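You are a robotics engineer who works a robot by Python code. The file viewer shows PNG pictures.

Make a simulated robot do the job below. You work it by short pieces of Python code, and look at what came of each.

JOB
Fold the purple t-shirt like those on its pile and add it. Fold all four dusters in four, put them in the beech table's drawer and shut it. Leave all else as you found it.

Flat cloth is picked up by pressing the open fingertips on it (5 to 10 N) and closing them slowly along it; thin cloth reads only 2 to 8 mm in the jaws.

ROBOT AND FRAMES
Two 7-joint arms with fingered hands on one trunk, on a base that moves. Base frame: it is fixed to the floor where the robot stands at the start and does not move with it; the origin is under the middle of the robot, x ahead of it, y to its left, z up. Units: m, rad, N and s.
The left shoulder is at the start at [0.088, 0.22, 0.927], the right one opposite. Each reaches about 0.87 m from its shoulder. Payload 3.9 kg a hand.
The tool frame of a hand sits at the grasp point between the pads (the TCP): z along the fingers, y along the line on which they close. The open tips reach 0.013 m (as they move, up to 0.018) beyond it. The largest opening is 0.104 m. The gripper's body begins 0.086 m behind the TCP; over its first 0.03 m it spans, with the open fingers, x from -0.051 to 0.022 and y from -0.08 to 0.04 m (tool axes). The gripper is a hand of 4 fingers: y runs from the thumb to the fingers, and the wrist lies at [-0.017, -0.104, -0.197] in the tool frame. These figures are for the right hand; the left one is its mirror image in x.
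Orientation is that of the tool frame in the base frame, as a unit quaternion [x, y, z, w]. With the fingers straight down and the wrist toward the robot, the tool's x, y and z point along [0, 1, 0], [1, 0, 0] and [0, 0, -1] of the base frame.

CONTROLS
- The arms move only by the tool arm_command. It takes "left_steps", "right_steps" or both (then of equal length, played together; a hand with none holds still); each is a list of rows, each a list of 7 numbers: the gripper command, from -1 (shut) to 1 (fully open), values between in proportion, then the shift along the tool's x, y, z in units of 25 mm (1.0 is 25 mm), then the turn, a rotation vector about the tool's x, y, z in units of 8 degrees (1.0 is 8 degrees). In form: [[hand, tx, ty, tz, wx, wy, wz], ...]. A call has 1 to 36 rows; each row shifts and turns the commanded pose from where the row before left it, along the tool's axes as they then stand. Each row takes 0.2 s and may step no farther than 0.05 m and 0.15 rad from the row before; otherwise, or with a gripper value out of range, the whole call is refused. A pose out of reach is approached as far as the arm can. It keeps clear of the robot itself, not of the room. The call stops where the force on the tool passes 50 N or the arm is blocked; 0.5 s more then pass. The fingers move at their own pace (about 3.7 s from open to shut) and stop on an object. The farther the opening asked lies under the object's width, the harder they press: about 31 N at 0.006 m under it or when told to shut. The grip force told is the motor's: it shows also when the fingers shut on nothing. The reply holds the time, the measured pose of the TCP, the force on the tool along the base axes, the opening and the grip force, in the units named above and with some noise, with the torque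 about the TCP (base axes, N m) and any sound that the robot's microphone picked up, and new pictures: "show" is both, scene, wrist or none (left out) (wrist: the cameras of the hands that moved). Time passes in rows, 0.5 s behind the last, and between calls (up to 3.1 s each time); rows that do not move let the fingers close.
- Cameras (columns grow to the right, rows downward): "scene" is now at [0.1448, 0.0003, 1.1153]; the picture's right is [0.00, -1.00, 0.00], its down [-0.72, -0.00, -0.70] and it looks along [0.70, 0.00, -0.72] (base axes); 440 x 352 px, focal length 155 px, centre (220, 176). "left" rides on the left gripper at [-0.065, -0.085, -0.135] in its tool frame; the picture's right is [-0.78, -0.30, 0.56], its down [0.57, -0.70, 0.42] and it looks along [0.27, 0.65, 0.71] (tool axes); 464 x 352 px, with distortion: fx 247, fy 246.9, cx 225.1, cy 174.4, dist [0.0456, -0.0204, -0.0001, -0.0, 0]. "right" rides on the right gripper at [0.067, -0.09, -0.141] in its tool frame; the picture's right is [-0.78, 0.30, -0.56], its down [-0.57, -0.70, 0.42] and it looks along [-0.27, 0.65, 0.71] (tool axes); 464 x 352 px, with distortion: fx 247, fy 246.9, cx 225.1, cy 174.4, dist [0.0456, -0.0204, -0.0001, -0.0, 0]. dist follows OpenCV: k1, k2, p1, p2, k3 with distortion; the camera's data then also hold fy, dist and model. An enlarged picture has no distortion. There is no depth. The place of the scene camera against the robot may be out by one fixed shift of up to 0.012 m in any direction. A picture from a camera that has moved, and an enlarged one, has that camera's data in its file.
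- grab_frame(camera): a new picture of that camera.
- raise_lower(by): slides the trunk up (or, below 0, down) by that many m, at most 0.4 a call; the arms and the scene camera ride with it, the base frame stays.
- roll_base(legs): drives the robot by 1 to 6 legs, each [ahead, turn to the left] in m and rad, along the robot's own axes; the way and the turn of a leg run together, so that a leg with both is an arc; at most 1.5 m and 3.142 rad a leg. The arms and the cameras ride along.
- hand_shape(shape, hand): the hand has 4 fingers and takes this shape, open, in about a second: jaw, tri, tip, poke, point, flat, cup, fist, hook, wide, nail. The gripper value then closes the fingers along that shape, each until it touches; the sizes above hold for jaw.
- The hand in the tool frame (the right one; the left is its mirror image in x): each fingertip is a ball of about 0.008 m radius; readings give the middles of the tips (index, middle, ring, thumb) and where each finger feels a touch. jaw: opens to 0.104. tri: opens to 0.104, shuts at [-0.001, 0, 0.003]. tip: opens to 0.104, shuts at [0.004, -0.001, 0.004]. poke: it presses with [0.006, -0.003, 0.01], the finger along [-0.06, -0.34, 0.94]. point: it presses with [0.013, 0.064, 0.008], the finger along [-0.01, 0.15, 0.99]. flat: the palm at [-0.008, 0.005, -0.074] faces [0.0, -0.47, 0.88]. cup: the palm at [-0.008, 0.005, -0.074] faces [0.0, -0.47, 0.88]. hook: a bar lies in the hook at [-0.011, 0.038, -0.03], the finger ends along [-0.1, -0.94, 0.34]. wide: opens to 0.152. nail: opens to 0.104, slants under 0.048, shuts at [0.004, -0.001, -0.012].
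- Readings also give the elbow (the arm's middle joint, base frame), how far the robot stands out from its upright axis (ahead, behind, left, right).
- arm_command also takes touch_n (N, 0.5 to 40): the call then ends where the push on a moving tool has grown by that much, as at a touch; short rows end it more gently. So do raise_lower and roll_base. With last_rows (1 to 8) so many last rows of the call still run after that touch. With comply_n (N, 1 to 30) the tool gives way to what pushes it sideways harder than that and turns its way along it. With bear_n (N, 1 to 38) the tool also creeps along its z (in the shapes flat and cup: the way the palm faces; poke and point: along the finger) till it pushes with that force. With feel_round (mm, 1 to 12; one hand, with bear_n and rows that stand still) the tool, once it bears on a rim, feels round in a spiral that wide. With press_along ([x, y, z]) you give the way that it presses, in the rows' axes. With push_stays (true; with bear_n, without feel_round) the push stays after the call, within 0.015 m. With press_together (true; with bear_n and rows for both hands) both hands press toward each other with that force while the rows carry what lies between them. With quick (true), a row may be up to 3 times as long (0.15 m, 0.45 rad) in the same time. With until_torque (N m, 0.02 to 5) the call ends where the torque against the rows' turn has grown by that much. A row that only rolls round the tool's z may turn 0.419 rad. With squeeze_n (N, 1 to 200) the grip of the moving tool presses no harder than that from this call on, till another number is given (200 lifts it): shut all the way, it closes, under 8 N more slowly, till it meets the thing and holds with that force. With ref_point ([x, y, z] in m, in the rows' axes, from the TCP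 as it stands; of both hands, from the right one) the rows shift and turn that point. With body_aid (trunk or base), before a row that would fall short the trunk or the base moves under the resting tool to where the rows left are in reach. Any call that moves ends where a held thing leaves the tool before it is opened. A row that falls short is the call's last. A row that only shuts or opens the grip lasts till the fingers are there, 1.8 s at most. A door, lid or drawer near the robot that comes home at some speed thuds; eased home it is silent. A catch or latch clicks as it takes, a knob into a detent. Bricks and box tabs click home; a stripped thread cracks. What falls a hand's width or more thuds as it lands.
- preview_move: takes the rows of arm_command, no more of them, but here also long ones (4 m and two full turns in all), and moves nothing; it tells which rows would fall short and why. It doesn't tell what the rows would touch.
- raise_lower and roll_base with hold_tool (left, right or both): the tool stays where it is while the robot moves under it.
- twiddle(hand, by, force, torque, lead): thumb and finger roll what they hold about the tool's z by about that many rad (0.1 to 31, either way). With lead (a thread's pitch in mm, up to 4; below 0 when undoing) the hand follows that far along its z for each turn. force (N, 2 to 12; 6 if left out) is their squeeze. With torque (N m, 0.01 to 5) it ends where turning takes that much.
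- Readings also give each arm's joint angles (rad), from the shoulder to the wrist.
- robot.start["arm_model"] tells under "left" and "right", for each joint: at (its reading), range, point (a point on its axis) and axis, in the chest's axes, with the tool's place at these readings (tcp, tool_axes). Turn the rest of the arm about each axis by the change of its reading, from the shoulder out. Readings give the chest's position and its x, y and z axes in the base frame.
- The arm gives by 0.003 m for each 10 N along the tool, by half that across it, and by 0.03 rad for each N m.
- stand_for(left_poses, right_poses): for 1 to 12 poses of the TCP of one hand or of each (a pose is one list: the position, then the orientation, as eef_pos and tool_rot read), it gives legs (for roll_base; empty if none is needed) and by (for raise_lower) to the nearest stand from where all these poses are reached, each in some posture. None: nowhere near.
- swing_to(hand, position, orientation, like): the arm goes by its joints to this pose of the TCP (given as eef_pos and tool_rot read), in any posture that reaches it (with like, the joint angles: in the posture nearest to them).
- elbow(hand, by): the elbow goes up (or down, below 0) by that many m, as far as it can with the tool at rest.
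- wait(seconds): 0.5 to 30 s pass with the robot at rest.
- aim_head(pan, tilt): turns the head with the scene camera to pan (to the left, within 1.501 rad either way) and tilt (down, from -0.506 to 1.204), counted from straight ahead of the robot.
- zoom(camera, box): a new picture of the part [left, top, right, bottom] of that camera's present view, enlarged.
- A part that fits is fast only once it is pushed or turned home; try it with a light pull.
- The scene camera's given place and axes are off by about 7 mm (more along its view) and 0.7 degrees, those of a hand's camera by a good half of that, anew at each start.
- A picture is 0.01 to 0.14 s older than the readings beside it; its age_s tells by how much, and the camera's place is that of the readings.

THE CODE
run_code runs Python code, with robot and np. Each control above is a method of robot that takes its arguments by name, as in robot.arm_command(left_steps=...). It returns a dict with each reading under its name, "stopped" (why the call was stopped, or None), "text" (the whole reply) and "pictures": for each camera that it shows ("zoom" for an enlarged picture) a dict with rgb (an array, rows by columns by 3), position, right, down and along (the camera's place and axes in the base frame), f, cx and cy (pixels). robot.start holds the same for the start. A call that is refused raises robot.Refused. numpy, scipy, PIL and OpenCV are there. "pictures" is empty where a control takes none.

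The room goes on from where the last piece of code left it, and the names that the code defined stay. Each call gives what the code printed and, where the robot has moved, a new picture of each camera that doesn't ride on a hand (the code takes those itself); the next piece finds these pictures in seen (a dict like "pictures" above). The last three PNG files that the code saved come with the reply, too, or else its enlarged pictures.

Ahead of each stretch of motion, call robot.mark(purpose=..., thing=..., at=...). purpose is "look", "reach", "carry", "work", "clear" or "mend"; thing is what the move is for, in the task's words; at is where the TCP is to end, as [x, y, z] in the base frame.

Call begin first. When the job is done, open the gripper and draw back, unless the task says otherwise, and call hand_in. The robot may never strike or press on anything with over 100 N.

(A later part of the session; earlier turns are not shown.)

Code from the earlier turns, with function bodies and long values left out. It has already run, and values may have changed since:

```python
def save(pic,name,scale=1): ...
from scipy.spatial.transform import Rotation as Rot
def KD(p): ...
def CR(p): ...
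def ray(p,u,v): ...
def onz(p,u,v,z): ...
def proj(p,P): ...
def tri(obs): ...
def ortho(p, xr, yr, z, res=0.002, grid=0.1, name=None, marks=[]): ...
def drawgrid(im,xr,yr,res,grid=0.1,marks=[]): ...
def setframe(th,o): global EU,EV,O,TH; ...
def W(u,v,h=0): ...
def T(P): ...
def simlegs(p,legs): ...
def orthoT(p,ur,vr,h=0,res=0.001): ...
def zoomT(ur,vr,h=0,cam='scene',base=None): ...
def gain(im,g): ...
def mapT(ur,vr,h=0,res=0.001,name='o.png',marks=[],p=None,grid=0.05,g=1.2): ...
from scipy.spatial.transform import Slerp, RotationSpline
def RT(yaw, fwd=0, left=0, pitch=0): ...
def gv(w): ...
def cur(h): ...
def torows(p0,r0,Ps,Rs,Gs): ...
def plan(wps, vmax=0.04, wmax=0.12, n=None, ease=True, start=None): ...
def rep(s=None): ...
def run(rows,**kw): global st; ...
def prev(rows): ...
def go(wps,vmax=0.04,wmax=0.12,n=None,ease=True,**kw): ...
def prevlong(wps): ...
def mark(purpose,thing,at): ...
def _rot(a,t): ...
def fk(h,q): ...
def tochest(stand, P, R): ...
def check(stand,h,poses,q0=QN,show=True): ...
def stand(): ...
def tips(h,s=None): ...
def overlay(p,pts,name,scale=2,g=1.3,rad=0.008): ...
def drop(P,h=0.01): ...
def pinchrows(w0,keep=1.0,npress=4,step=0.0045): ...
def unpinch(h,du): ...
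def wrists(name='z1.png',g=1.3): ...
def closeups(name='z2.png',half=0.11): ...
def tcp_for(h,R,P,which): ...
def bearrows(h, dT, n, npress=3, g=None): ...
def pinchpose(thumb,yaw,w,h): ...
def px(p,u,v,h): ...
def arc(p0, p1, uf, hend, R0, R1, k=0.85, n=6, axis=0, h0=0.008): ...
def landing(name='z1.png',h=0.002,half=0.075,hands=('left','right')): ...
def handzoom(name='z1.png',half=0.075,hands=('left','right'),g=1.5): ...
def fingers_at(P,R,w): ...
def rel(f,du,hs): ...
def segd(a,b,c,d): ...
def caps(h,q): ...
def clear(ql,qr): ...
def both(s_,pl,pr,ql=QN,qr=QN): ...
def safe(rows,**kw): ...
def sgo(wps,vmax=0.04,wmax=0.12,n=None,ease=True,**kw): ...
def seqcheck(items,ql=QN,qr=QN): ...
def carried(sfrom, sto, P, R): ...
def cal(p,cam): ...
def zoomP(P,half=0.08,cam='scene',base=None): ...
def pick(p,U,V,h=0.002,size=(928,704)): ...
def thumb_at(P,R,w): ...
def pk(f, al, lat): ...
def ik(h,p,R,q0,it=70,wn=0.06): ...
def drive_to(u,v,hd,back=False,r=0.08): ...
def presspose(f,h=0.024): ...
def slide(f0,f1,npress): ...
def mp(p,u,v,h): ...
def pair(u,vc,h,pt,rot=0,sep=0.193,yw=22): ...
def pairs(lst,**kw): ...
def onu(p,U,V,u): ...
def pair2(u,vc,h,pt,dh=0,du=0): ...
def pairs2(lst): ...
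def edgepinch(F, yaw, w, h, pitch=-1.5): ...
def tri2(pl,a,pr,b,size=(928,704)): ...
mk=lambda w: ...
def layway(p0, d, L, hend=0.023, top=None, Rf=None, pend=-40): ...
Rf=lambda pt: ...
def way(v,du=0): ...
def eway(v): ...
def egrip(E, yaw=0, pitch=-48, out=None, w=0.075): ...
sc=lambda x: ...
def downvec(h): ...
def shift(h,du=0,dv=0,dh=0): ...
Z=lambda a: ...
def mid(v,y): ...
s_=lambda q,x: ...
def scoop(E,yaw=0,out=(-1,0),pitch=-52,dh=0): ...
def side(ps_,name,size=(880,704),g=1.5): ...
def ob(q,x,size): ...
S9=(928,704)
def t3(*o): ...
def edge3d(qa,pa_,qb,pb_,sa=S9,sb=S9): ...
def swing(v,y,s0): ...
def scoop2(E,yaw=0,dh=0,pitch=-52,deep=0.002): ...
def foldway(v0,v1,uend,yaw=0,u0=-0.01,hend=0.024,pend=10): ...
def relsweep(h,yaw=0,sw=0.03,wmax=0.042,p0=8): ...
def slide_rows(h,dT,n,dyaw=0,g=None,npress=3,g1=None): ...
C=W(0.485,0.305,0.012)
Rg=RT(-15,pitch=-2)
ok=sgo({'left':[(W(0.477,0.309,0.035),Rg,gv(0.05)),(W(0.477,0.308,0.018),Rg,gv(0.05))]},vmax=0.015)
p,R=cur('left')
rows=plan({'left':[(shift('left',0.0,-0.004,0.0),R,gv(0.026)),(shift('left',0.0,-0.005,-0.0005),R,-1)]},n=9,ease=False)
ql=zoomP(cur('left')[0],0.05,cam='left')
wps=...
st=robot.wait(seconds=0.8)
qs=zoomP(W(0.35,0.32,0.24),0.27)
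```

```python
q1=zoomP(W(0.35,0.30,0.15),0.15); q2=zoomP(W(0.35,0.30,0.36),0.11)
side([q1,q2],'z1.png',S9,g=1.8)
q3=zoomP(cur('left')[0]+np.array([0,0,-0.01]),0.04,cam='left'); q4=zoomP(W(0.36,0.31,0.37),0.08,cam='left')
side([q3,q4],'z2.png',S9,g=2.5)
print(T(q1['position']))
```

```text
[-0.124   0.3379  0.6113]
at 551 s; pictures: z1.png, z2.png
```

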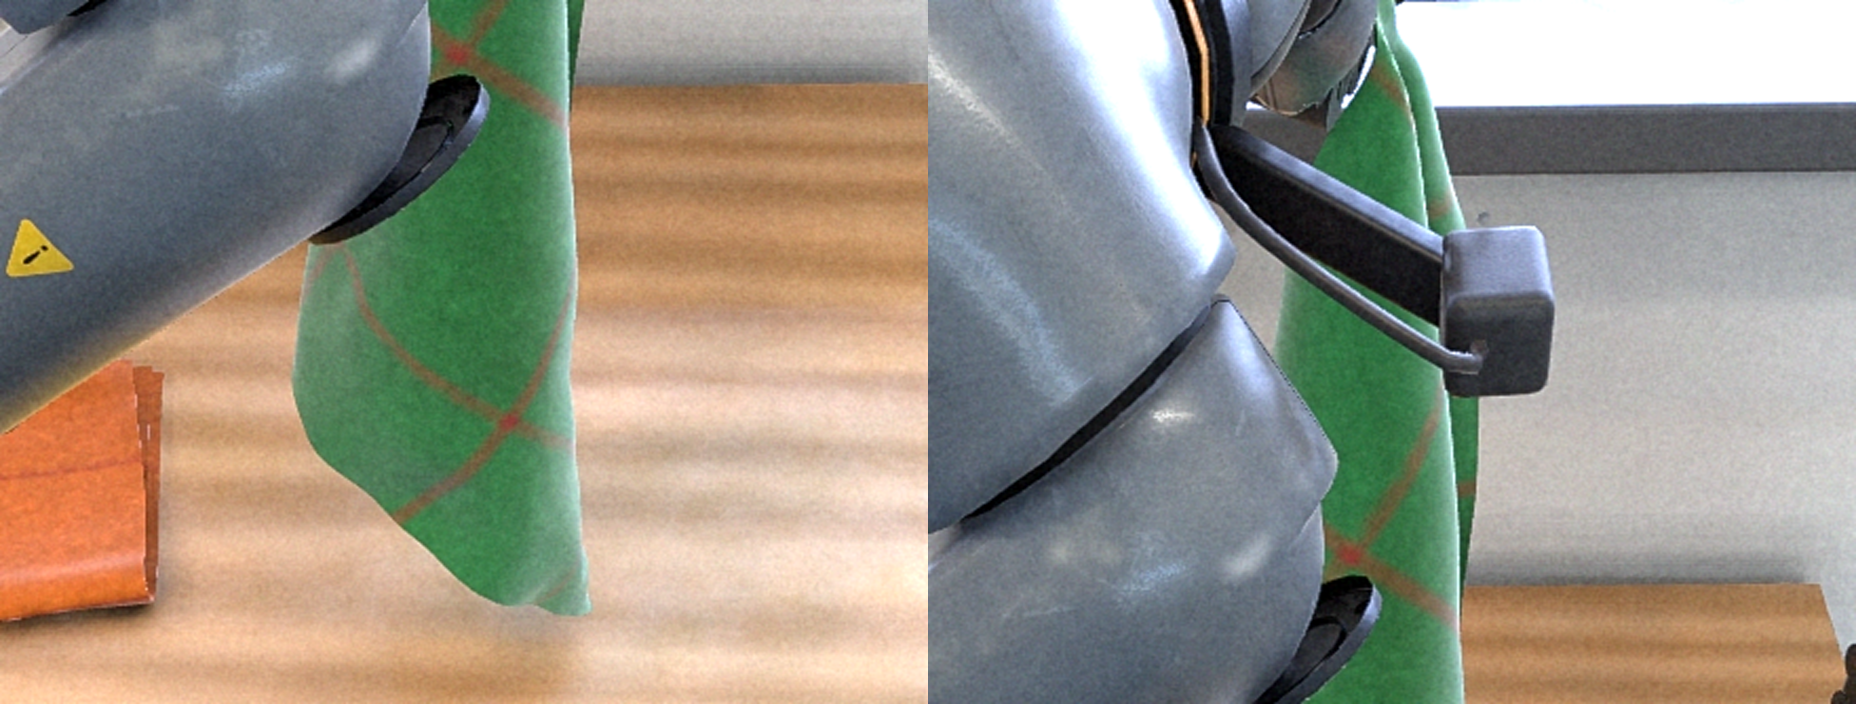

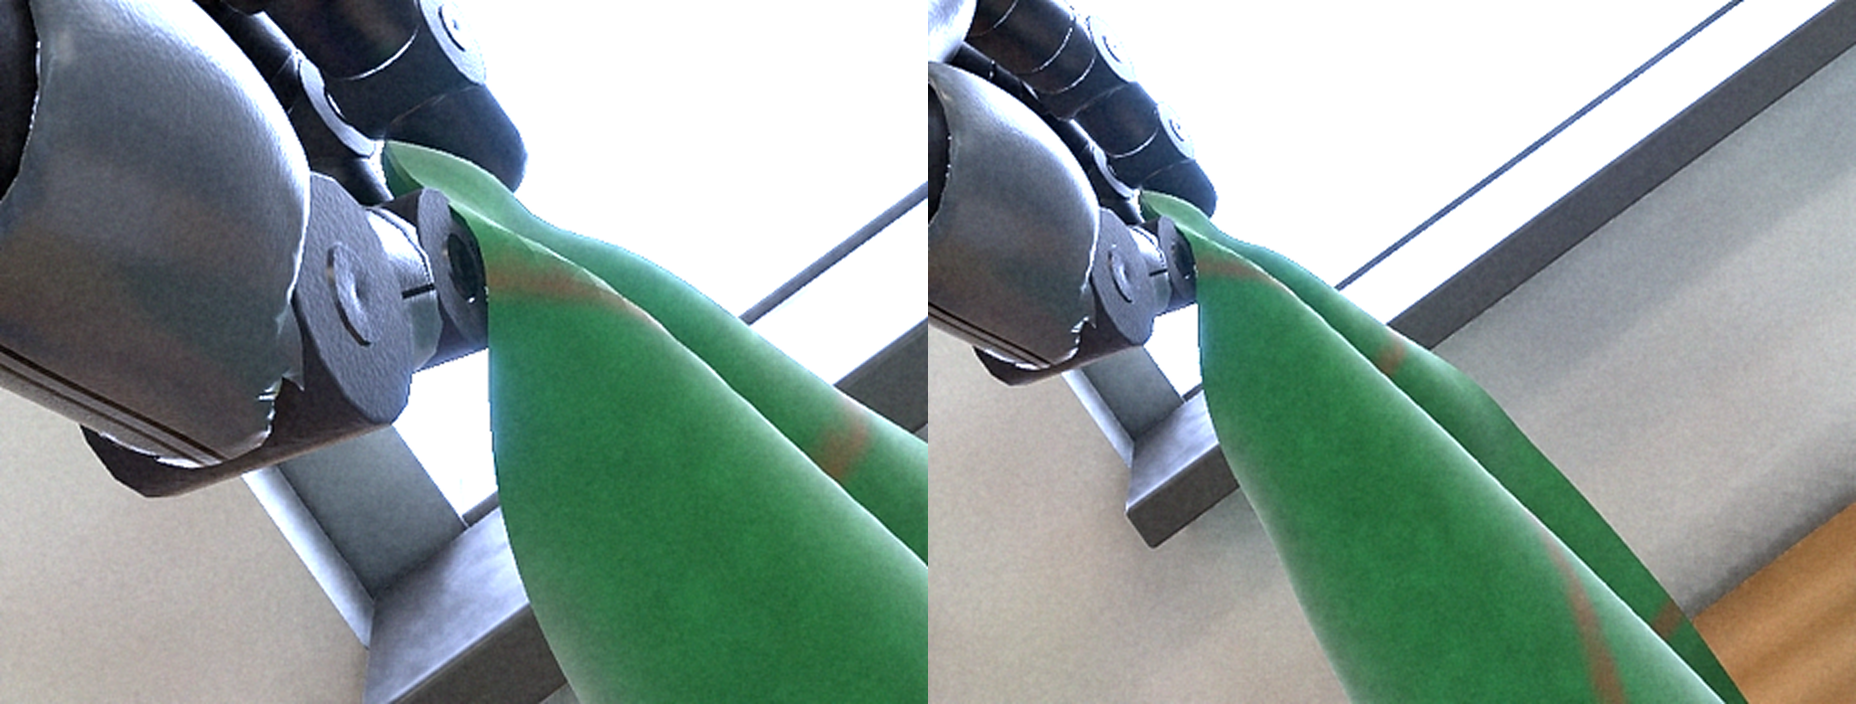

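```python
wps={'left':[(W(0.34,0.36,0.447),RT(-48,pitch=-50),-1),(W(0.33,0.385,0.447),RT(-80,pitch=-50),-1)],
     'right':[(W(0.34,0.11,0.16),RT(25,pitch=-32),gv(0.045)),(W(0.28,0.17,0.175),RT(42,pitch=-48),gv(0.05))]}
rows=plan(wps,vmax=0.02,wmax=0.08)
print(len(rows['left']),prev(rows)[:400])
mark('reach','green duster',wps['right'][-1][0])
if safe(rows):
    st=robot.wait(seconds=0.6)
rep()
qs=zoomP(W(0.33,0.36,0.22),0.22)
try:
    qr=zoomP(W(0.33,0.36,0.17),0.17,cam='right'); side([qs,qr],'z1.png',S9)
except Exception as e: print(e); side([qs],'z1.png',S9); wrists('z2.png')
```

```text
17 every row is in reach
left fingertips at the last pose, as now bent (base frame): [[0.87, 0.02, 1.257], [0.889, 0.023, 1.256], [0.908, 0.027, 1.255], [0.877, 0.031, 1.249]]
right fingertips at the last pose, as now bent (base frame): [[0.82, -0.16, 0.997], [0.832, -0.176, 0.997], [0.843, -0.194, 0.999], [0.795, -0.19, 0.955]]
left uvh [0.3298 0.3853 0.4477] F [-0.8, 0.3, 0.8] w 0.0058 gf 12.9 q [0.799, 0.852, -0.218, 1.785, 2.114, -0.972, -0.674]
right uvh [0.28   0.17   0.1752] F [0.4, -0.1, 0.3] w 0.049 gf 0.0 q [-0.113, 1.011, -0.438, 2.005, -0.147, 0.19, 0.946]
stopped: None | t 555.1 | chest z 1.2322 | base [-0.2546  0.3372] -0.3
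   right_mean force : [0.41, -0.05, 0.33]
   left_mean force : [-0.87, 0.28, 0.76]
at 556 s; pictures: scene, z1.png
```

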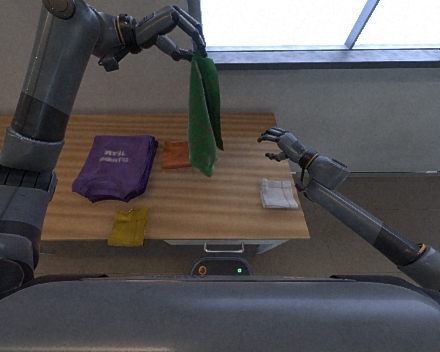

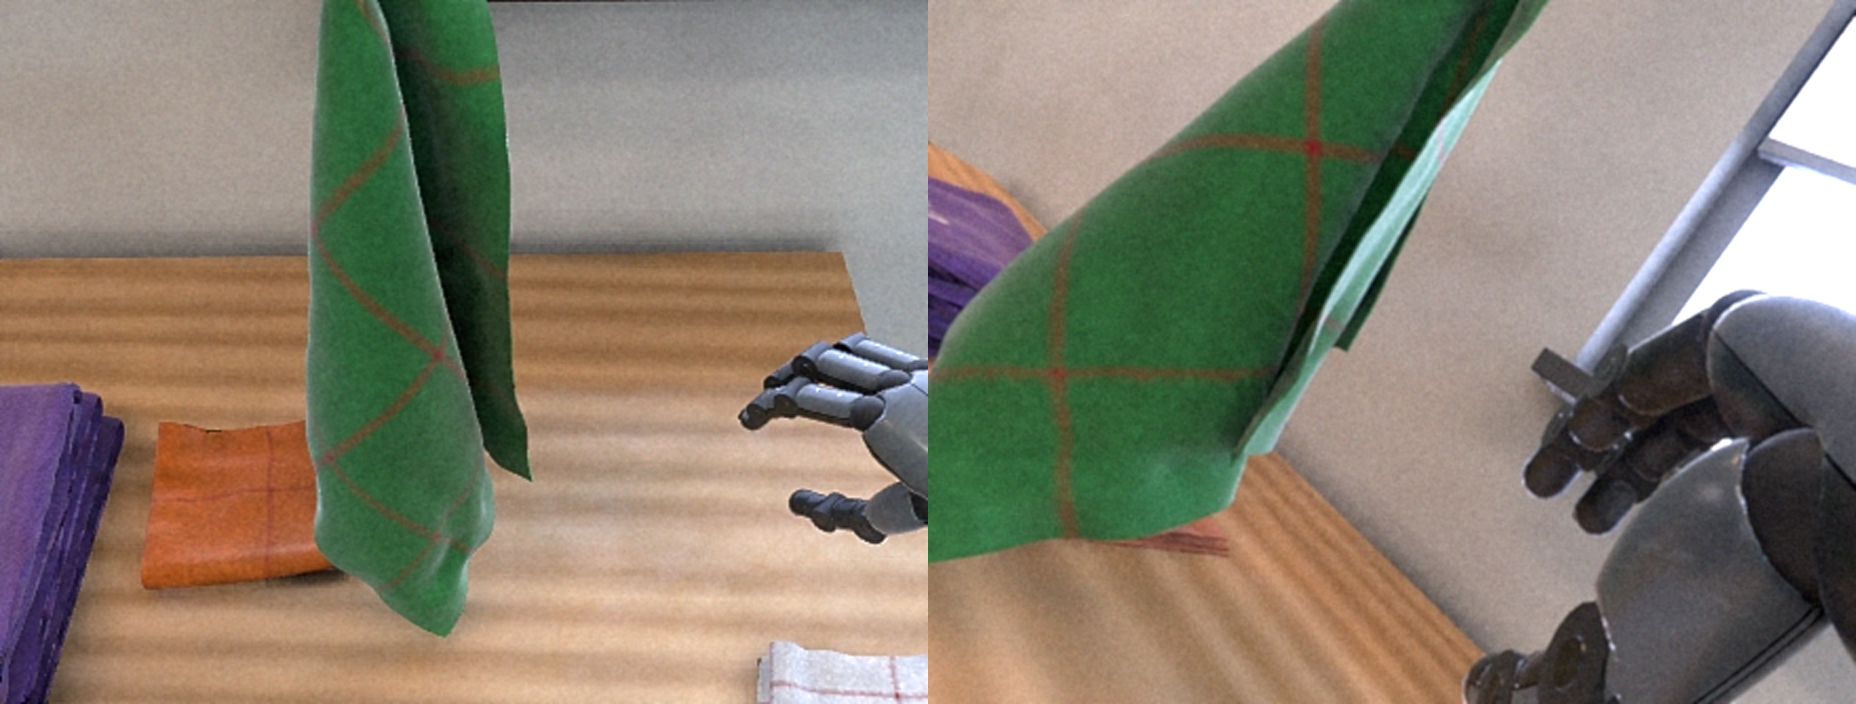

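```python
A,e=t3((qs,(530,480),S9),(qr,(345,450),S9)); print(A,e)
print('other',t3((qs,(530,480),S9),(qr,(420,350),S9)))
qs2=zoomP(W(A[0],A[1]+0.01,A[2]+0.02),0.07); qr2=zoomP(W(A[0],A[1]+0.01,A[2]+0.02),0.06,cam='right')
side([qs2,qr2],'z1.png',S9,g=2.0)
```

```text
[0.314  0.3192 0.1312] [0.007, 0.007]
other (array([0.2884, 0.3112, 0.1774]), [0.0219, 0.0219])
at 556 s; pictures: z1.png
```

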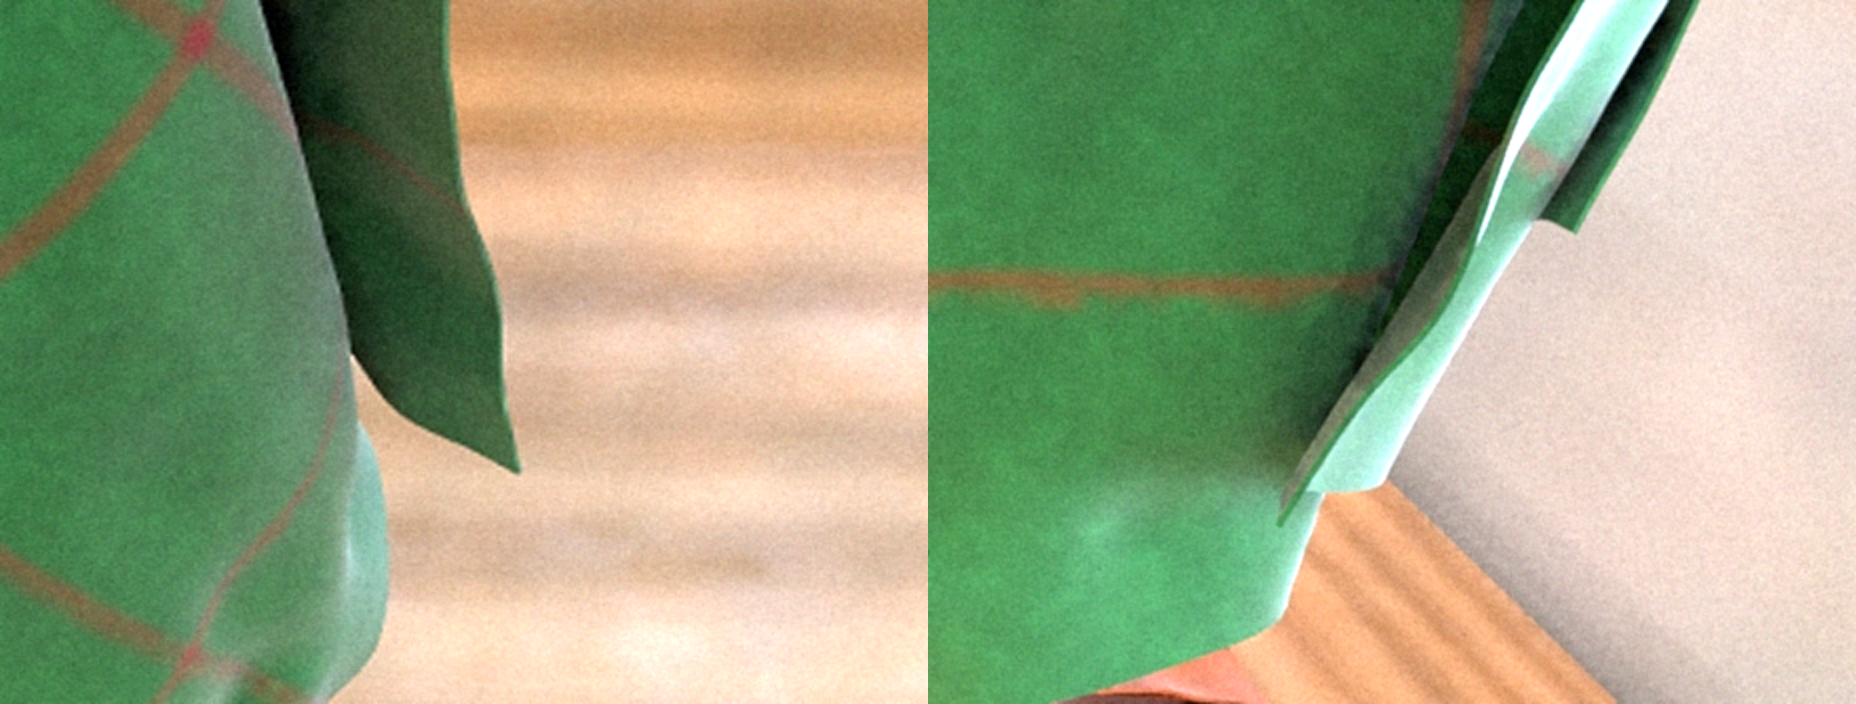

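```python
A,e=t3((qs2,(520,472),S9),(qr2,(352,527),S9)); print('tip',A,e)
print('cross',t3((qs2,(190,657),S9),(qr,(130,373),S9)), t3((qs2,(195,42),S9),(qr,(385,147),S9)))
print('side edge')
E1=edge3d(qs2,[(505,400),(500,320),(490,265),(465,205),(450,120),(445,30)],qr2,[(352,527),(385,465),(430,400),(480,355),(520,295),(550,245),(565,190),(590,115),(620,55),(655,0)])
print('bottom edge')
E2=edge3d(qs2,[(460,440),(400,410),(370,375)],qr2,[(352,527),(380,492),(420,492),(455,485)])
print('stripe at edge',t3((qs2,(466,210),S9),(qr2,(575,150),S9)))
print('thumb',t3((qs,(800,503),S9),(qr,(560,685),S9)),[T(x) for x in tips('right')])
print('index',t3((qs,(752,417),S9),(qr,(617,477),S9)))
```

```text
tip [0.3116 0.3204 0.1208] [0.0013, 0.0013]
cross (array([0.2697, 0.3841, 0.1131]), [0.0006, 0.0006]) (array([0.2933, 0.3759, 0.2506]), [0.0008, 0.0008])
side edge
(505, 400) [0.3104 0.3234 0.1453] 0.0 [435. 395.]
(500, 320) [0.3134 0.3246 0.1649] 0.0 [514. 303.]
(490, 265) [0.3113 0.3268 0.1818] 0.0 [559. 211.]
(465, 205) [0.308  0.3315 0.2004] 0.0 [597. 101.]
(450, 120) [0.3084 0.3345 0.22  ] 0.0005 [655.   0.]
(445, 30) [0.3185 0.3387 0.2247] 0.0069 [655.   0.]
bottom edge
(460, 440) [0.3211 0.3317 0.1219] 0.0 [374. 499.]
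(400, 410) [0.3325 0.3437 0.1187] 0.0 [378. 494.]
(370, 375) [0.3427 0.3498 0.1186] 0.0 [403. 492.]
stripe at edge (array([0.3128, 0.3321, 0.1925]), [0.0017, 0.0017])
thumb (array([0.2659, 0.158 , 0.1499]), [0.0028, 0.0028]) [array([0.2915, 0.1942, 0.1968]), array([0.3061, 0.1785, 0.1967]), array([0.318 , 0.161 , 0.2001]), array([0.2644, 0.1563, 0.149 ])]
index (array([0.2962, 0.1935, 0.1977]), [0.0023, 0.0023])
at 556 s; pictures: none, as the robot has not moved
```

```python
def Rside(head,tilt):
    a=np.radians(head); t=np.radians(tilt); hz=W(np.cos(a),np.sin(a))-W(0,0); y=W(np.sin(a),-np.cos(a))-W(0,0)
    z=hz*np.cos(t)+np.array([0,0,-np.sin(t)]); x=np.cross(y,z); return Rot.from_matrix(np.c_[x,y,z])
qr0=st['right_joint angles']; ql0=st['left_joint angles']
for head,tilt in [(47,0),(47,15),(47,30),(55,15),(55,30),(47,45)]:
    R=Rside(head,tilt); P=W(0.326,0.331,0.141); z=R.apply([0,0,1])
    print(head,tilt,'rot',round(np.degrees((cur('right')[1].inv()*R).magnitude())))
    check((-0.2546,0.3372,0,1.232),'right',[(P-0.06*z,R),(P,R)],qr0)
    print(prev(plan({'right':[(P-0.065*z,R,gv(0.032)),(P,R,gv(0.032))]}))[:200].split('\n')[0])
```

```text
47 0 rot 96
   r [0.29 0.29 0.14] err 0.000 q [-0.44 -0.26 -0.42  1.92  0.05 -0.04  1.15] margin 0.14 j2 elbow [-0.02 -0.13 -0.26]
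   r [0.33 0.33 0.14] err 0.011 q [-0.31 -0.39 -0.37  1.74 -0.03 -0.02  1.13] margin 0.01 j2 elbow [ 0.02 -0.1  -0.26]
right hand would fall short: row 15, 16, 17, 18 (row 15: the arm would meet the robot's body; short by 0.01 m and 0.087 rad; another posture of the arm reaches the last pose; with body_aid the robot l
47 15 rot 91
   r [0.29 0.29 0.16] err 0.000 q [-0.4  -0.19 -0.48  1.99 -0.55 -0.36  1.64] margin 0.21 j2 elbow [-0.01 -0.15 -0.27]
   r [0.33 0.33 0.14] err 0.000 q [-0.21 -0.17 -0.47  1.74 -0.9  -0.34  2.09] margin 0.23 j2 elbow [ 0.04 -0.16 -0.28]
every row is in reach
47 30 rot 88
   r [0.29 0.29 0.17] err 0.000 q [-0.2  -0.01 -0.58  2.08 -0.57 -0.84  1.7 ] margin 0.39 j2 elbow [ 0.04 -0.2  -0.29]
   r [0.33 0.33 0.14] err 0.000 q [-0.05  0.   -0.6   1.84 -0.66 -0.8   1.91] margin 0.40 j2 elbow [ 0.08 -0.21 -0.29]
every row is in reach
55 15 rot 88
   r [0.29 0.28 0.16] err 0.000 q [-0.29 -0.   -0.46  2.04 -0.19 -0.42  1.49] margin 0.40 j2 elbow [ 0.01 -0.21 -0.28]
   r [0.33 0.33 0.14] err 0.000 q [-0.16 -0.08 -0.48  1.81 -0.42 -0.36  1.69] margin 0.32 j2 elbow [ 0.05 -0.19 -0.29]
every row is in reach
55 30 rot 83
   r [0.3  0.29 0.17] err 0.000 q [-0.14  0.11 -0.53  2.12 -0.3  -0.83  1.57] margin 0.40 j4 elbow [ 0.05 -0.24 -0.29]
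   r [0.33 0.33 0.14] err 0.000 q [-0.03  0.06 -0.57  1.89 -0.42 -0.75  1.72] margin 0.46 j2 elbow [ 0.09 -0.23 -0.29]
every row is in reach
47 45 rot 87
   r [0.3  0.3  0.18] err 0.000 q [ 0.03  0.02 -0.62  2.07 -0.5  -1.27  1.61] margin 0.42 j2 elbow [ 0.1  -0.21 -0.29]
   r [0.33 0.33 0.14] err 0.000 q [ 0.11  0.02 -0.65  1.86 -0.53 -1.17  1.75] margin 0.43 j2 elbow [ 0.13 -0.21 -0.29]
every row is in reach
at 556 s; pictures: scene
```

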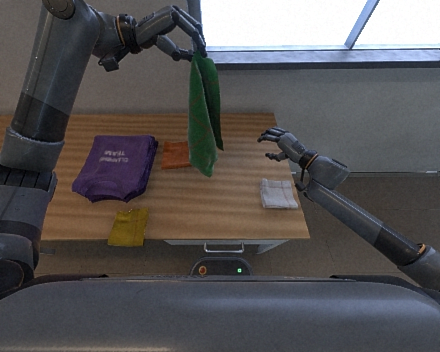

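```python
Rs=Rside(49,25); PG=W(0.326,0.331,0.141); z=Rs.apply([0,0,1])
mark('reach','green duster',PG)
sgo({'right':[(PG-0.055*z,Rs,gv(0.032))]},vmax=0.03)
rep()
qs2=zoomP(PG-0.02*z,0.07); qr2=zoomP(PG-0.015*z,0.05,cam='right')
side([qs2,qr2],'z1.png',S9,g=2.0)
```

```text
left uvh [0.3298 0.3854 0.4475] F [-0.9, 0.3, 0.8] w 0.0058 gf 13.1 q [0.799, 0.852, -0.218, 1.785, 2.114, -0.972, -0.674]
right uvh [0.2925 0.2936 0.1635] F [0.1, -0.4, 0.2] w 0.0339 gf 0.0 q [-0.223, 0.021, -0.553, 2.051, -0.525, -0.693, 1.737]
stopped: None | t 559.0 | chest z 1.2321 | base [-0.2546  0.3373] -0.3
   right joints allow a turn about the tool's z of : [0.175, -5.76]
at 559 s; pictures: scene, z1.png
```

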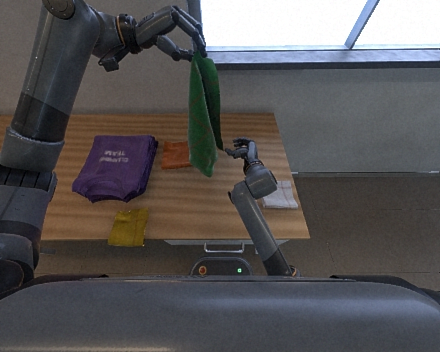

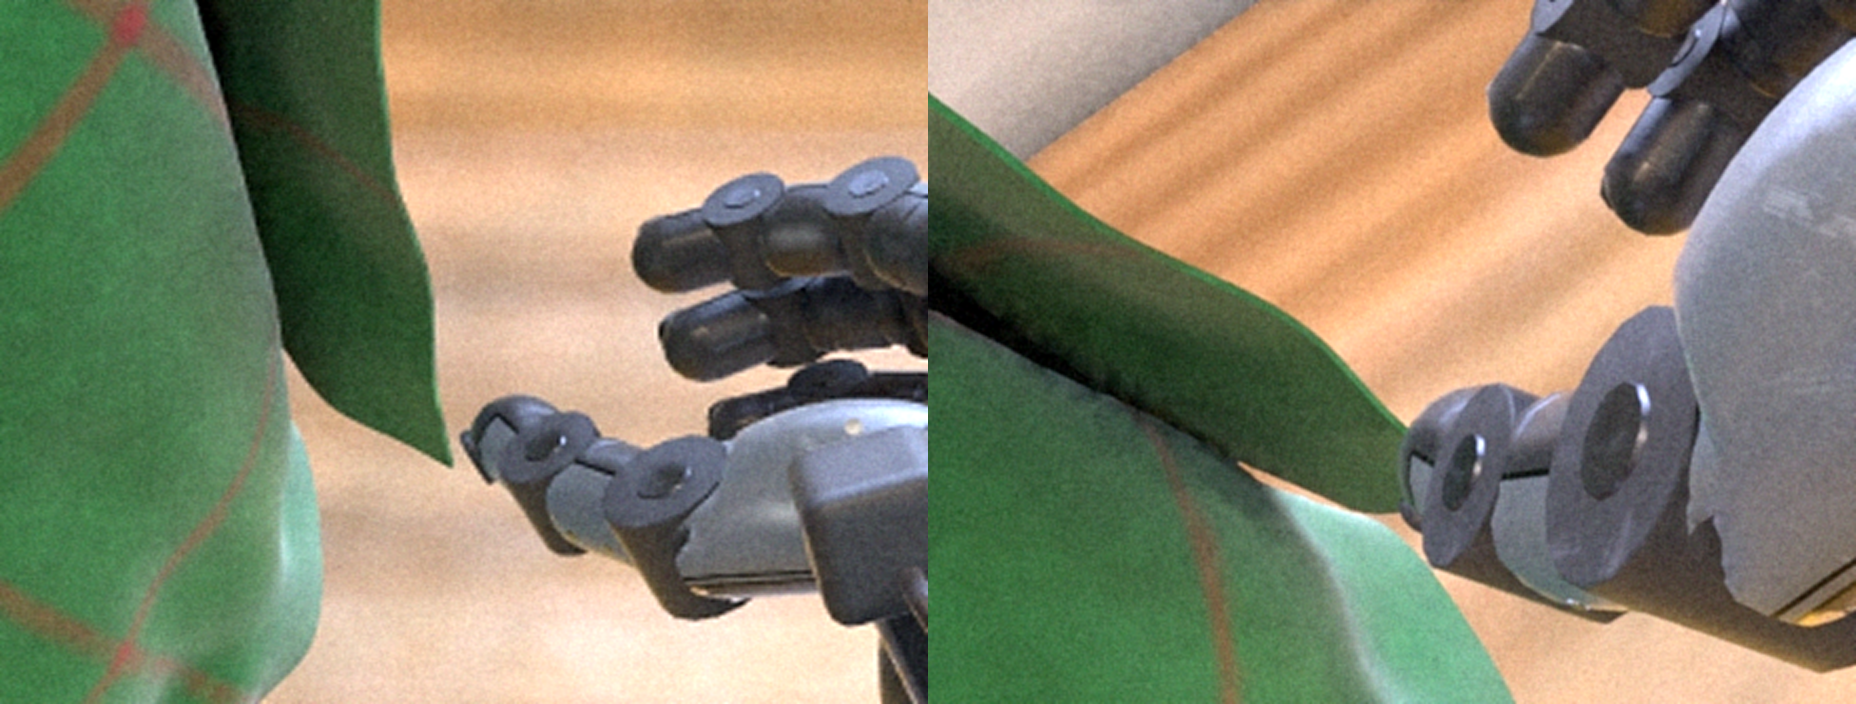

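```python
print('stripe at edge',t3((qs2,(400,202),S9),(qr2,(215,243),S9)))
E1=edge3d(qs2,[(438,390),(434,310),(425,260)],qr2,[(215,243),(280,275),(340,298),(390,330),(440,390),(475,430)])
print('thumb',t3((qs2,(515,432),S9),(qr2,(520,440),S9)),T(tips('right')[3]))
print('index',t3((qs2,(668,255),S9),(qr2,(608,108),S9)),T(tips('right')[0]))
print('middle',t3((qs2,(695,345),S9),(qr2,(722,188),S9)),T(tips('right')[1]))
print('lobe stripe',t3((qs2,(272,355),S9),(qr2,(215,415),S9)))
p,R=cur('right')
for e_ in list(E1)+[A,E2[0],E2[1]]: print(R.inv().apply(W(*e_)-PG).round(4))
```

```text
stripe at edge (array([0.3173, 0.3324, 0.1871]), [0.0016, 0.0016])
(438, 390) [0.3104 0.324  0.1456] 0.0 [457. 409.]
(434, 310) [0.315  0.3251 0.1629] 0.0 [374. 320.]
(425, 260) [0.3058 0.3271 0.1854] 0.0 [269. 269.]
thumb (array([0.2795, 0.3113, 0.166 ]), [0.0009, 0.0009]) [0.2752 0.312  0.1628]
index (array([0.3308, 0.2825, 0.1602]), [0.0019, 0.0019]) [0.3161 0.2837 0.1701]
middle (array([0.326 , 0.2757, 0.1399]), [0.0018, 0.0018]) [0.3109 0.2771 0.1524]
lobe stripe (array([0.3138, 0.3526, 0.1593]), [0.0056, 0.0056])
[-0.0025 -0.0073 -0.0159]
[ 0.0148 -0.0044 -0.0199]
[ 0.0333 -0.0128 -0.0336]
[-0.0257 -0.004  -0.0071]
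[-0.0184 -0.0042  0.0058]
[-0.0142 -0.0034  0.022 ]
at 559 s; pictures: none, as the robot has not moved
```

```python
PG2=PG+Rs.apply([-0.002,-0.001,0.001])
sgo({'right':[(PG2,Rs,gv(0.032))]},vmax=0.015)
qs2=zoomP(PG,0.06); qr2=zoomP(PG,0.045,cam='right')
side([qs2,qr2],'z1.png',S9,g=2.0)
rep()
```

```text
left uvh [0.3301 0.3854 0.4478] F [-0.7, 0.2, 0.9] w 0.0058 gf 13.1 q [0.798, 0.852, -0.218, 1.785, 2.114, -0.972, -0.675]
right uvh [0.3256 0.3317 0.1386] F [0.0, -0.6, 0.1] w 0.0339 gf 0.0 q [-0.03, 0.126, -0.639, 1.829, -0.675, -0.698, 2.108]
stopped: None | t 560.4 | chest z 1.2329 | base [-0.2546  0.3373] -0.3
   right joints allow a turn about the tool's z of : [0.524, -0.524]
at 562 s; pictures: scene, z1.png
```

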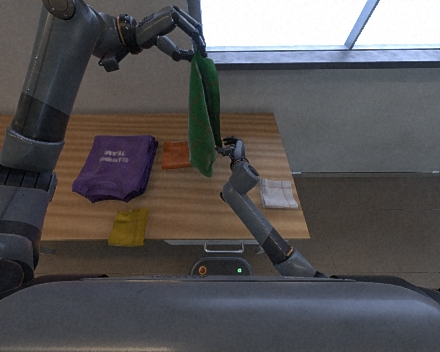

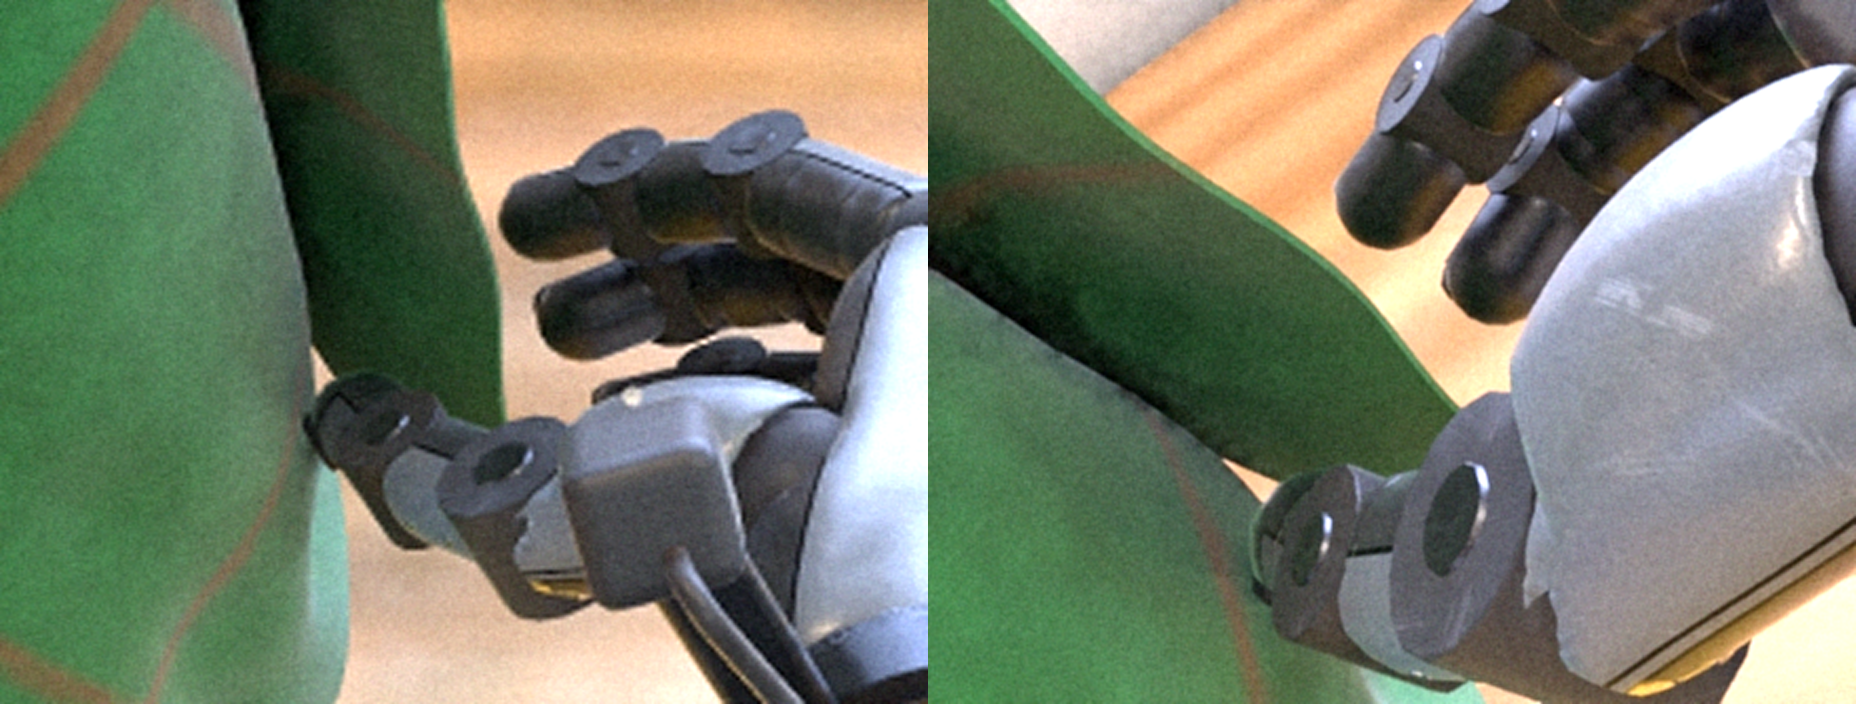

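```python
p,R=cur('right')
rows=plan({'right':[(p+R.apply([0.002,-0.003,0.001]),R,-1)]},n=6,ease=False)
rows['right']+=[[-1,0,0,0,0,0,0]]*2
run(rows,squeeze_n=13)
qs2=zoomP(PG,0.06); qr2=zoomP(PG,0.045,cam='right')
side([qs2,qr2],'z1.png',S9,g=2.0)
rep(); print(np.linalg.norm(cur('left')[0]-cur('right')[0]))
```

```text
left uvh [0.3298 0.3853 0.4476] F [-1.0, 0.1, 0.7] w 0.0058 gf 12.7 q [0.798, 0.852, -0.218, 1.785, 2.114, -0.972, -0.675]
right uvh [0.3246 0.3353 0.1402] F [0.2, -0.1, 0.6] w 0.0 gf 13.3 q [0.035, 0.229, -0.707, 1.833, -0.677, -0.754, 2.241]
stopped: None | t 566.5 | chest z 1.2327 | base [-0.2546  0.3373] -0.3
   right_mean force : [0.24, -0.06, 0.51]
   left_mean force : [-0.94, 0.21, 0.71]
   right joints allow a turn about the tool's z of : [0.873, -0.524]
0.3114761788644517
at 567 s; pictures: scene, z1.png
```

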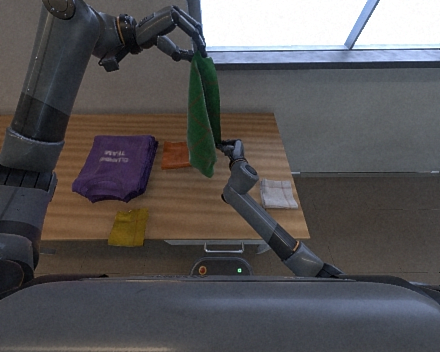

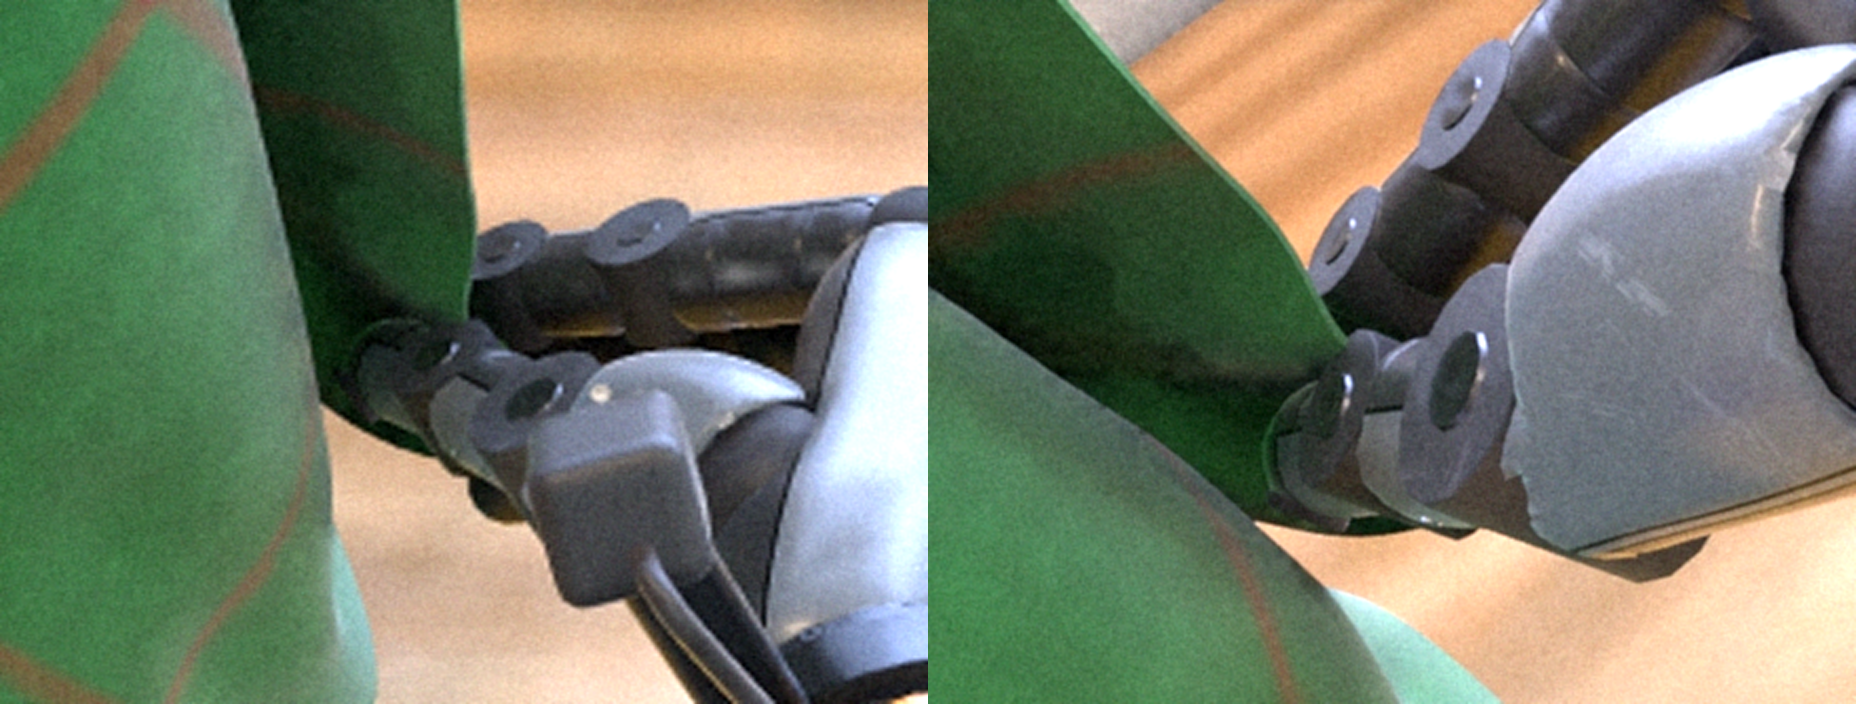

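```python
pl,Rl=cur('left'); pr,Rr=cur('right')
Rl1=RT(-8,pitch=-42); Rr1=RT(5,pitch=-42)
wl=[];wr=[]
for ph,mh,f,hl in [(30,0.335,0.3,0.152),(50,0.37,0.55,0.151),(70,0.387,0.8,0.151),(90,0.39,1.0,0.152)]:
    m=np.array([0.327-0.022*f,0.36-0.02*f,mh]); d=hl*np.array([0,np.sin(np.radians(ph)),np.cos(np.radians(ph))])
    wl.append((W(*(m+d)),Slerp([0,1],Rot.concatenate([Rl,Rl1]))(f),-1)); wr.append((W(*(m-d)),Slerp([0,1],Rot.concatenate([Rr,Rr1]))(f),-1))
rows=plan({'left':wl,'right':wr},vmax=0.022,wmax=0.09)
print(len(rows['left']))
mark('work','green duster',wr[-1][0])
if safe(rows): st=robot.wait(seconds=0.6)
rep()
qs=zoomP(W(0.305,0.34,0.22),0.25); side([qs],'z1.png',S9)
handzoom('z2.png',0.05,g=2.2)
```

```text
17
left uvh [0.3052 0.4922 0.3897] F [-0.3, -0.7, 0.6] w 0.0054 gf 12.8 q [0.412, 1.094, -0.449, 2.473, 0.093, -1.14, 1.121]
right uvh [0.3052 0.1883 0.3902] F [0.1, 0.2, -0.1] w 0.0 gf 12.6 q [0.48, 1.07, -0.515, 2.468, 0.056, -1.234, 1.159]
stopped: None | t 571.7 | chest z 1.2321 | base [-0.2546  0.3373] -0.3
   right_mean force : [0.07, 0.13, -0.12]
   left_mean force : [-0.41, -0.6, 0.56]
at 574 s; pictures: scene, z1.png, z2.png
```

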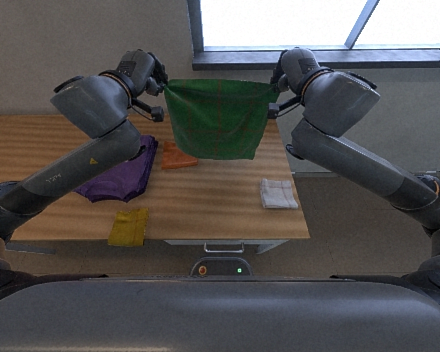

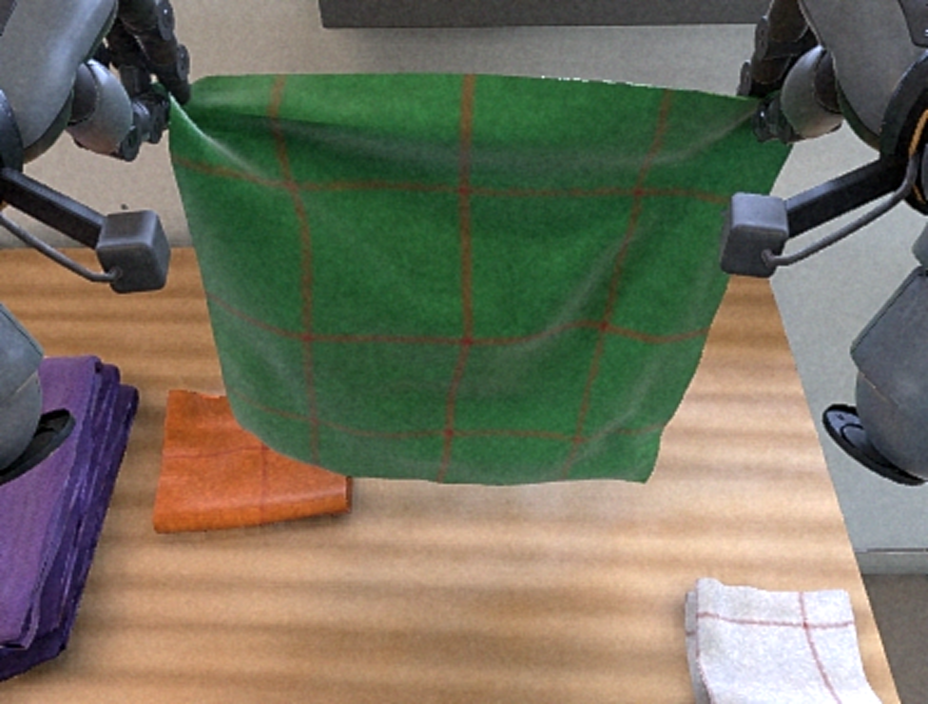

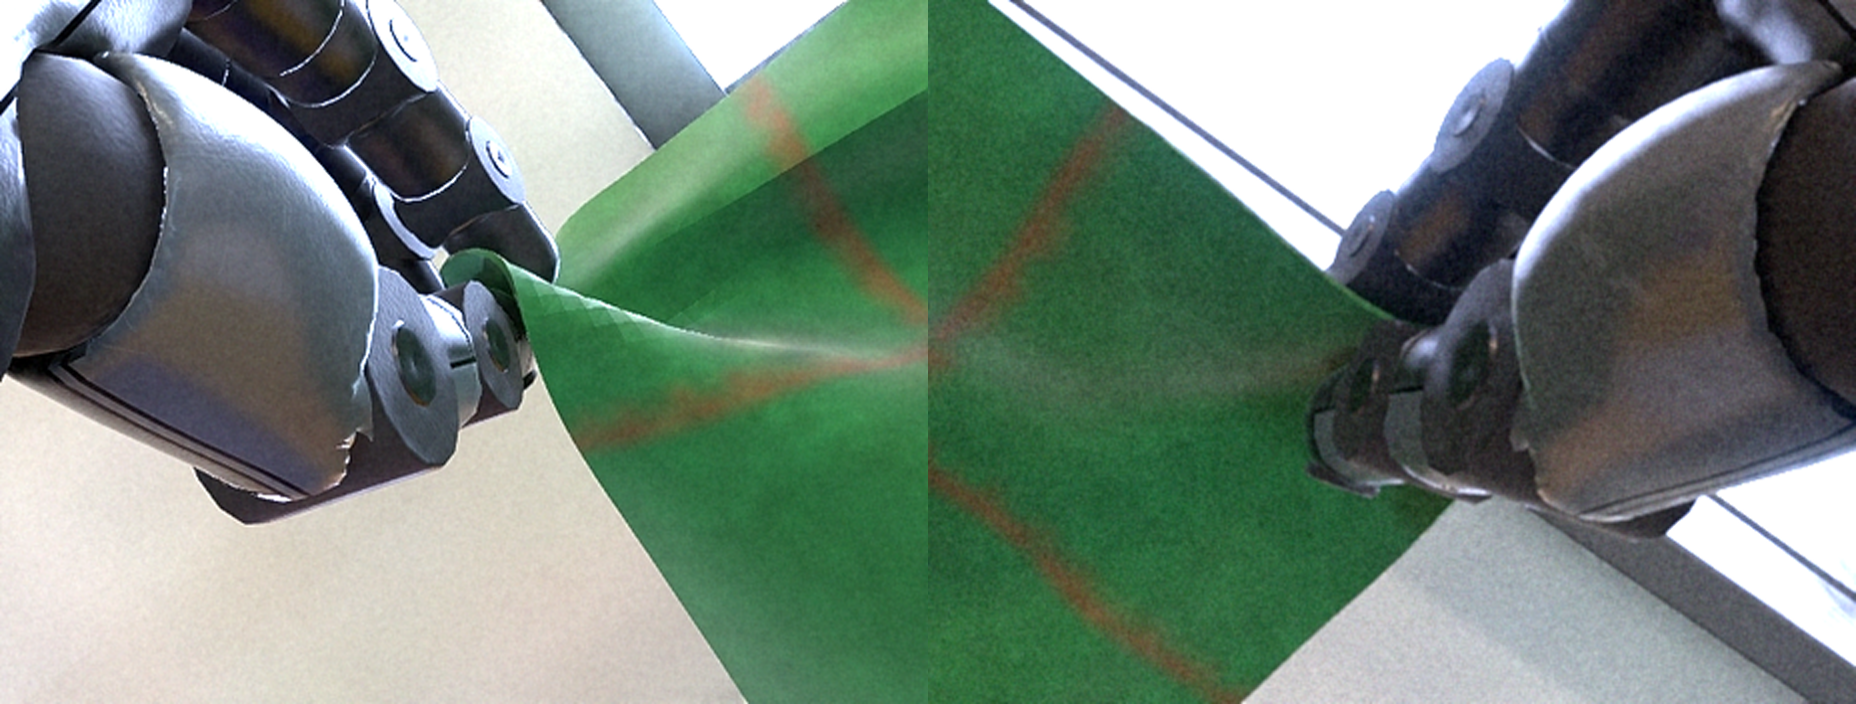

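```python
Hh,Ww=qs['rgb'].shape[:2]
for nm,x in [('c11',(290,185)),('c12',(465,190)),('c13',(638,191)),('c21',(307,337)),('c22',(467,341)),('c23',(603,325)),('c32',(447,433)),('c33',(580,438)),('bot2',(443,482)),('botR',(648,482)),('topR',(793,145)),('L1',(172,158)),('L2',(207,293)),('L3',(228,392)),('R2',(710,330)),('top2',(470,74))]:
    print(nm,onu(qs,x[0]*Ww/928,x[1]*Hh/704,0.31).round(3))
```

```text
c11 [0.31  0.436 0.345]
c12 [0.31  0.34  0.342]
c13 [0.31  0.244 0.341]
c21 [0.31  0.445 0.233]
c22 [0.31  0.339 0.229]
c23 [0.31  0.25  0.243]
c32 [0.31  0.354 0.134]
c33 [0.31  0.252 0.128]
bot2 [0.31  0.359 0.071]
botR [0.31  0.189 0.071]
topR [0.31  0.167 0.368]
L1 [0.31  0.496 0.361]
L2 [0.31  0.502 0.27 ]
L3 [0.31  0.511 0.18 ]
R2 [0.31  0.179 0.238]
top2 [0.31  0.337 0.406]
at 574 s; pictures: none, as the robot has not moved
```

```python
mark('work','green duster',W(0.28,0.193,0.024))
st=robot.roll_base(legs=[[-0.375,0.0]])
rep()
vl,vr=0.497,0.193
def both2(L): return {'left':[(W(u,vl,h),RT(-6,pitch=p),-1) for u,h,p in L],'right':[(W(u,vr,h),RT(4,pitch=p),-1) for u,h,p in L]}
sgo(both2([(-0.09,0.33,-38),(-0.092,0.22,-30),(-0.055,0.125,-20),(-0.01,0.08,-12)]),vmax=0.025)
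rep()
qs=zoomP(W(-0.03,0.34,-0.08),0.26); side([qs],'z1.png',S9)
wrists('z2.png')
```

```text
left uvh [-0.0683  0.4898  0.3911] F [-0.5, -0.6, 0.2] w 0.0054 gf 13.3 q [0.414, 1.094, -0.447, 2.475, 0.094, -1.141, 1.121]
right uvh [-0.0702  0.186   0.391 ] F [0.2, 0.0, 0.0] w 0.0 gf 12.4 q [0.48, 1.07, -0.515, 2.468, 0.056, -1.234, 1.159]
stopped: None | t 576.4 | chest z 1.2319 | base [-0.6276  0.339 ] -0.5
left uvh [-0.0089  0.4963  0.0797] F [-0.4, -0.1, 0.1] w 0.0051 gf 13.2 q [0.382, 0.77, -0.757, 1.854, 0.152, -0.976, 0.956]
right uvh [-0.0101  0.1938  0.0792] F [-0.1, 0.3, 0.2] w 0.0 gf 13.5 q [0.489, 0.803, -0.894, 1.841, 0.138, -1.004, 1.11]
stopped: None | t 580.7 | chest z 1.2322 | base [-0.6276  0.339 ] -0.5
   left joints allow a turn about the tool's z of : [3.84, -2.269]
   right joints allow a turn about the tool's z of : [2.269, -0.873]
at 583 s; pictures: scene, z1.png, z2.png
```

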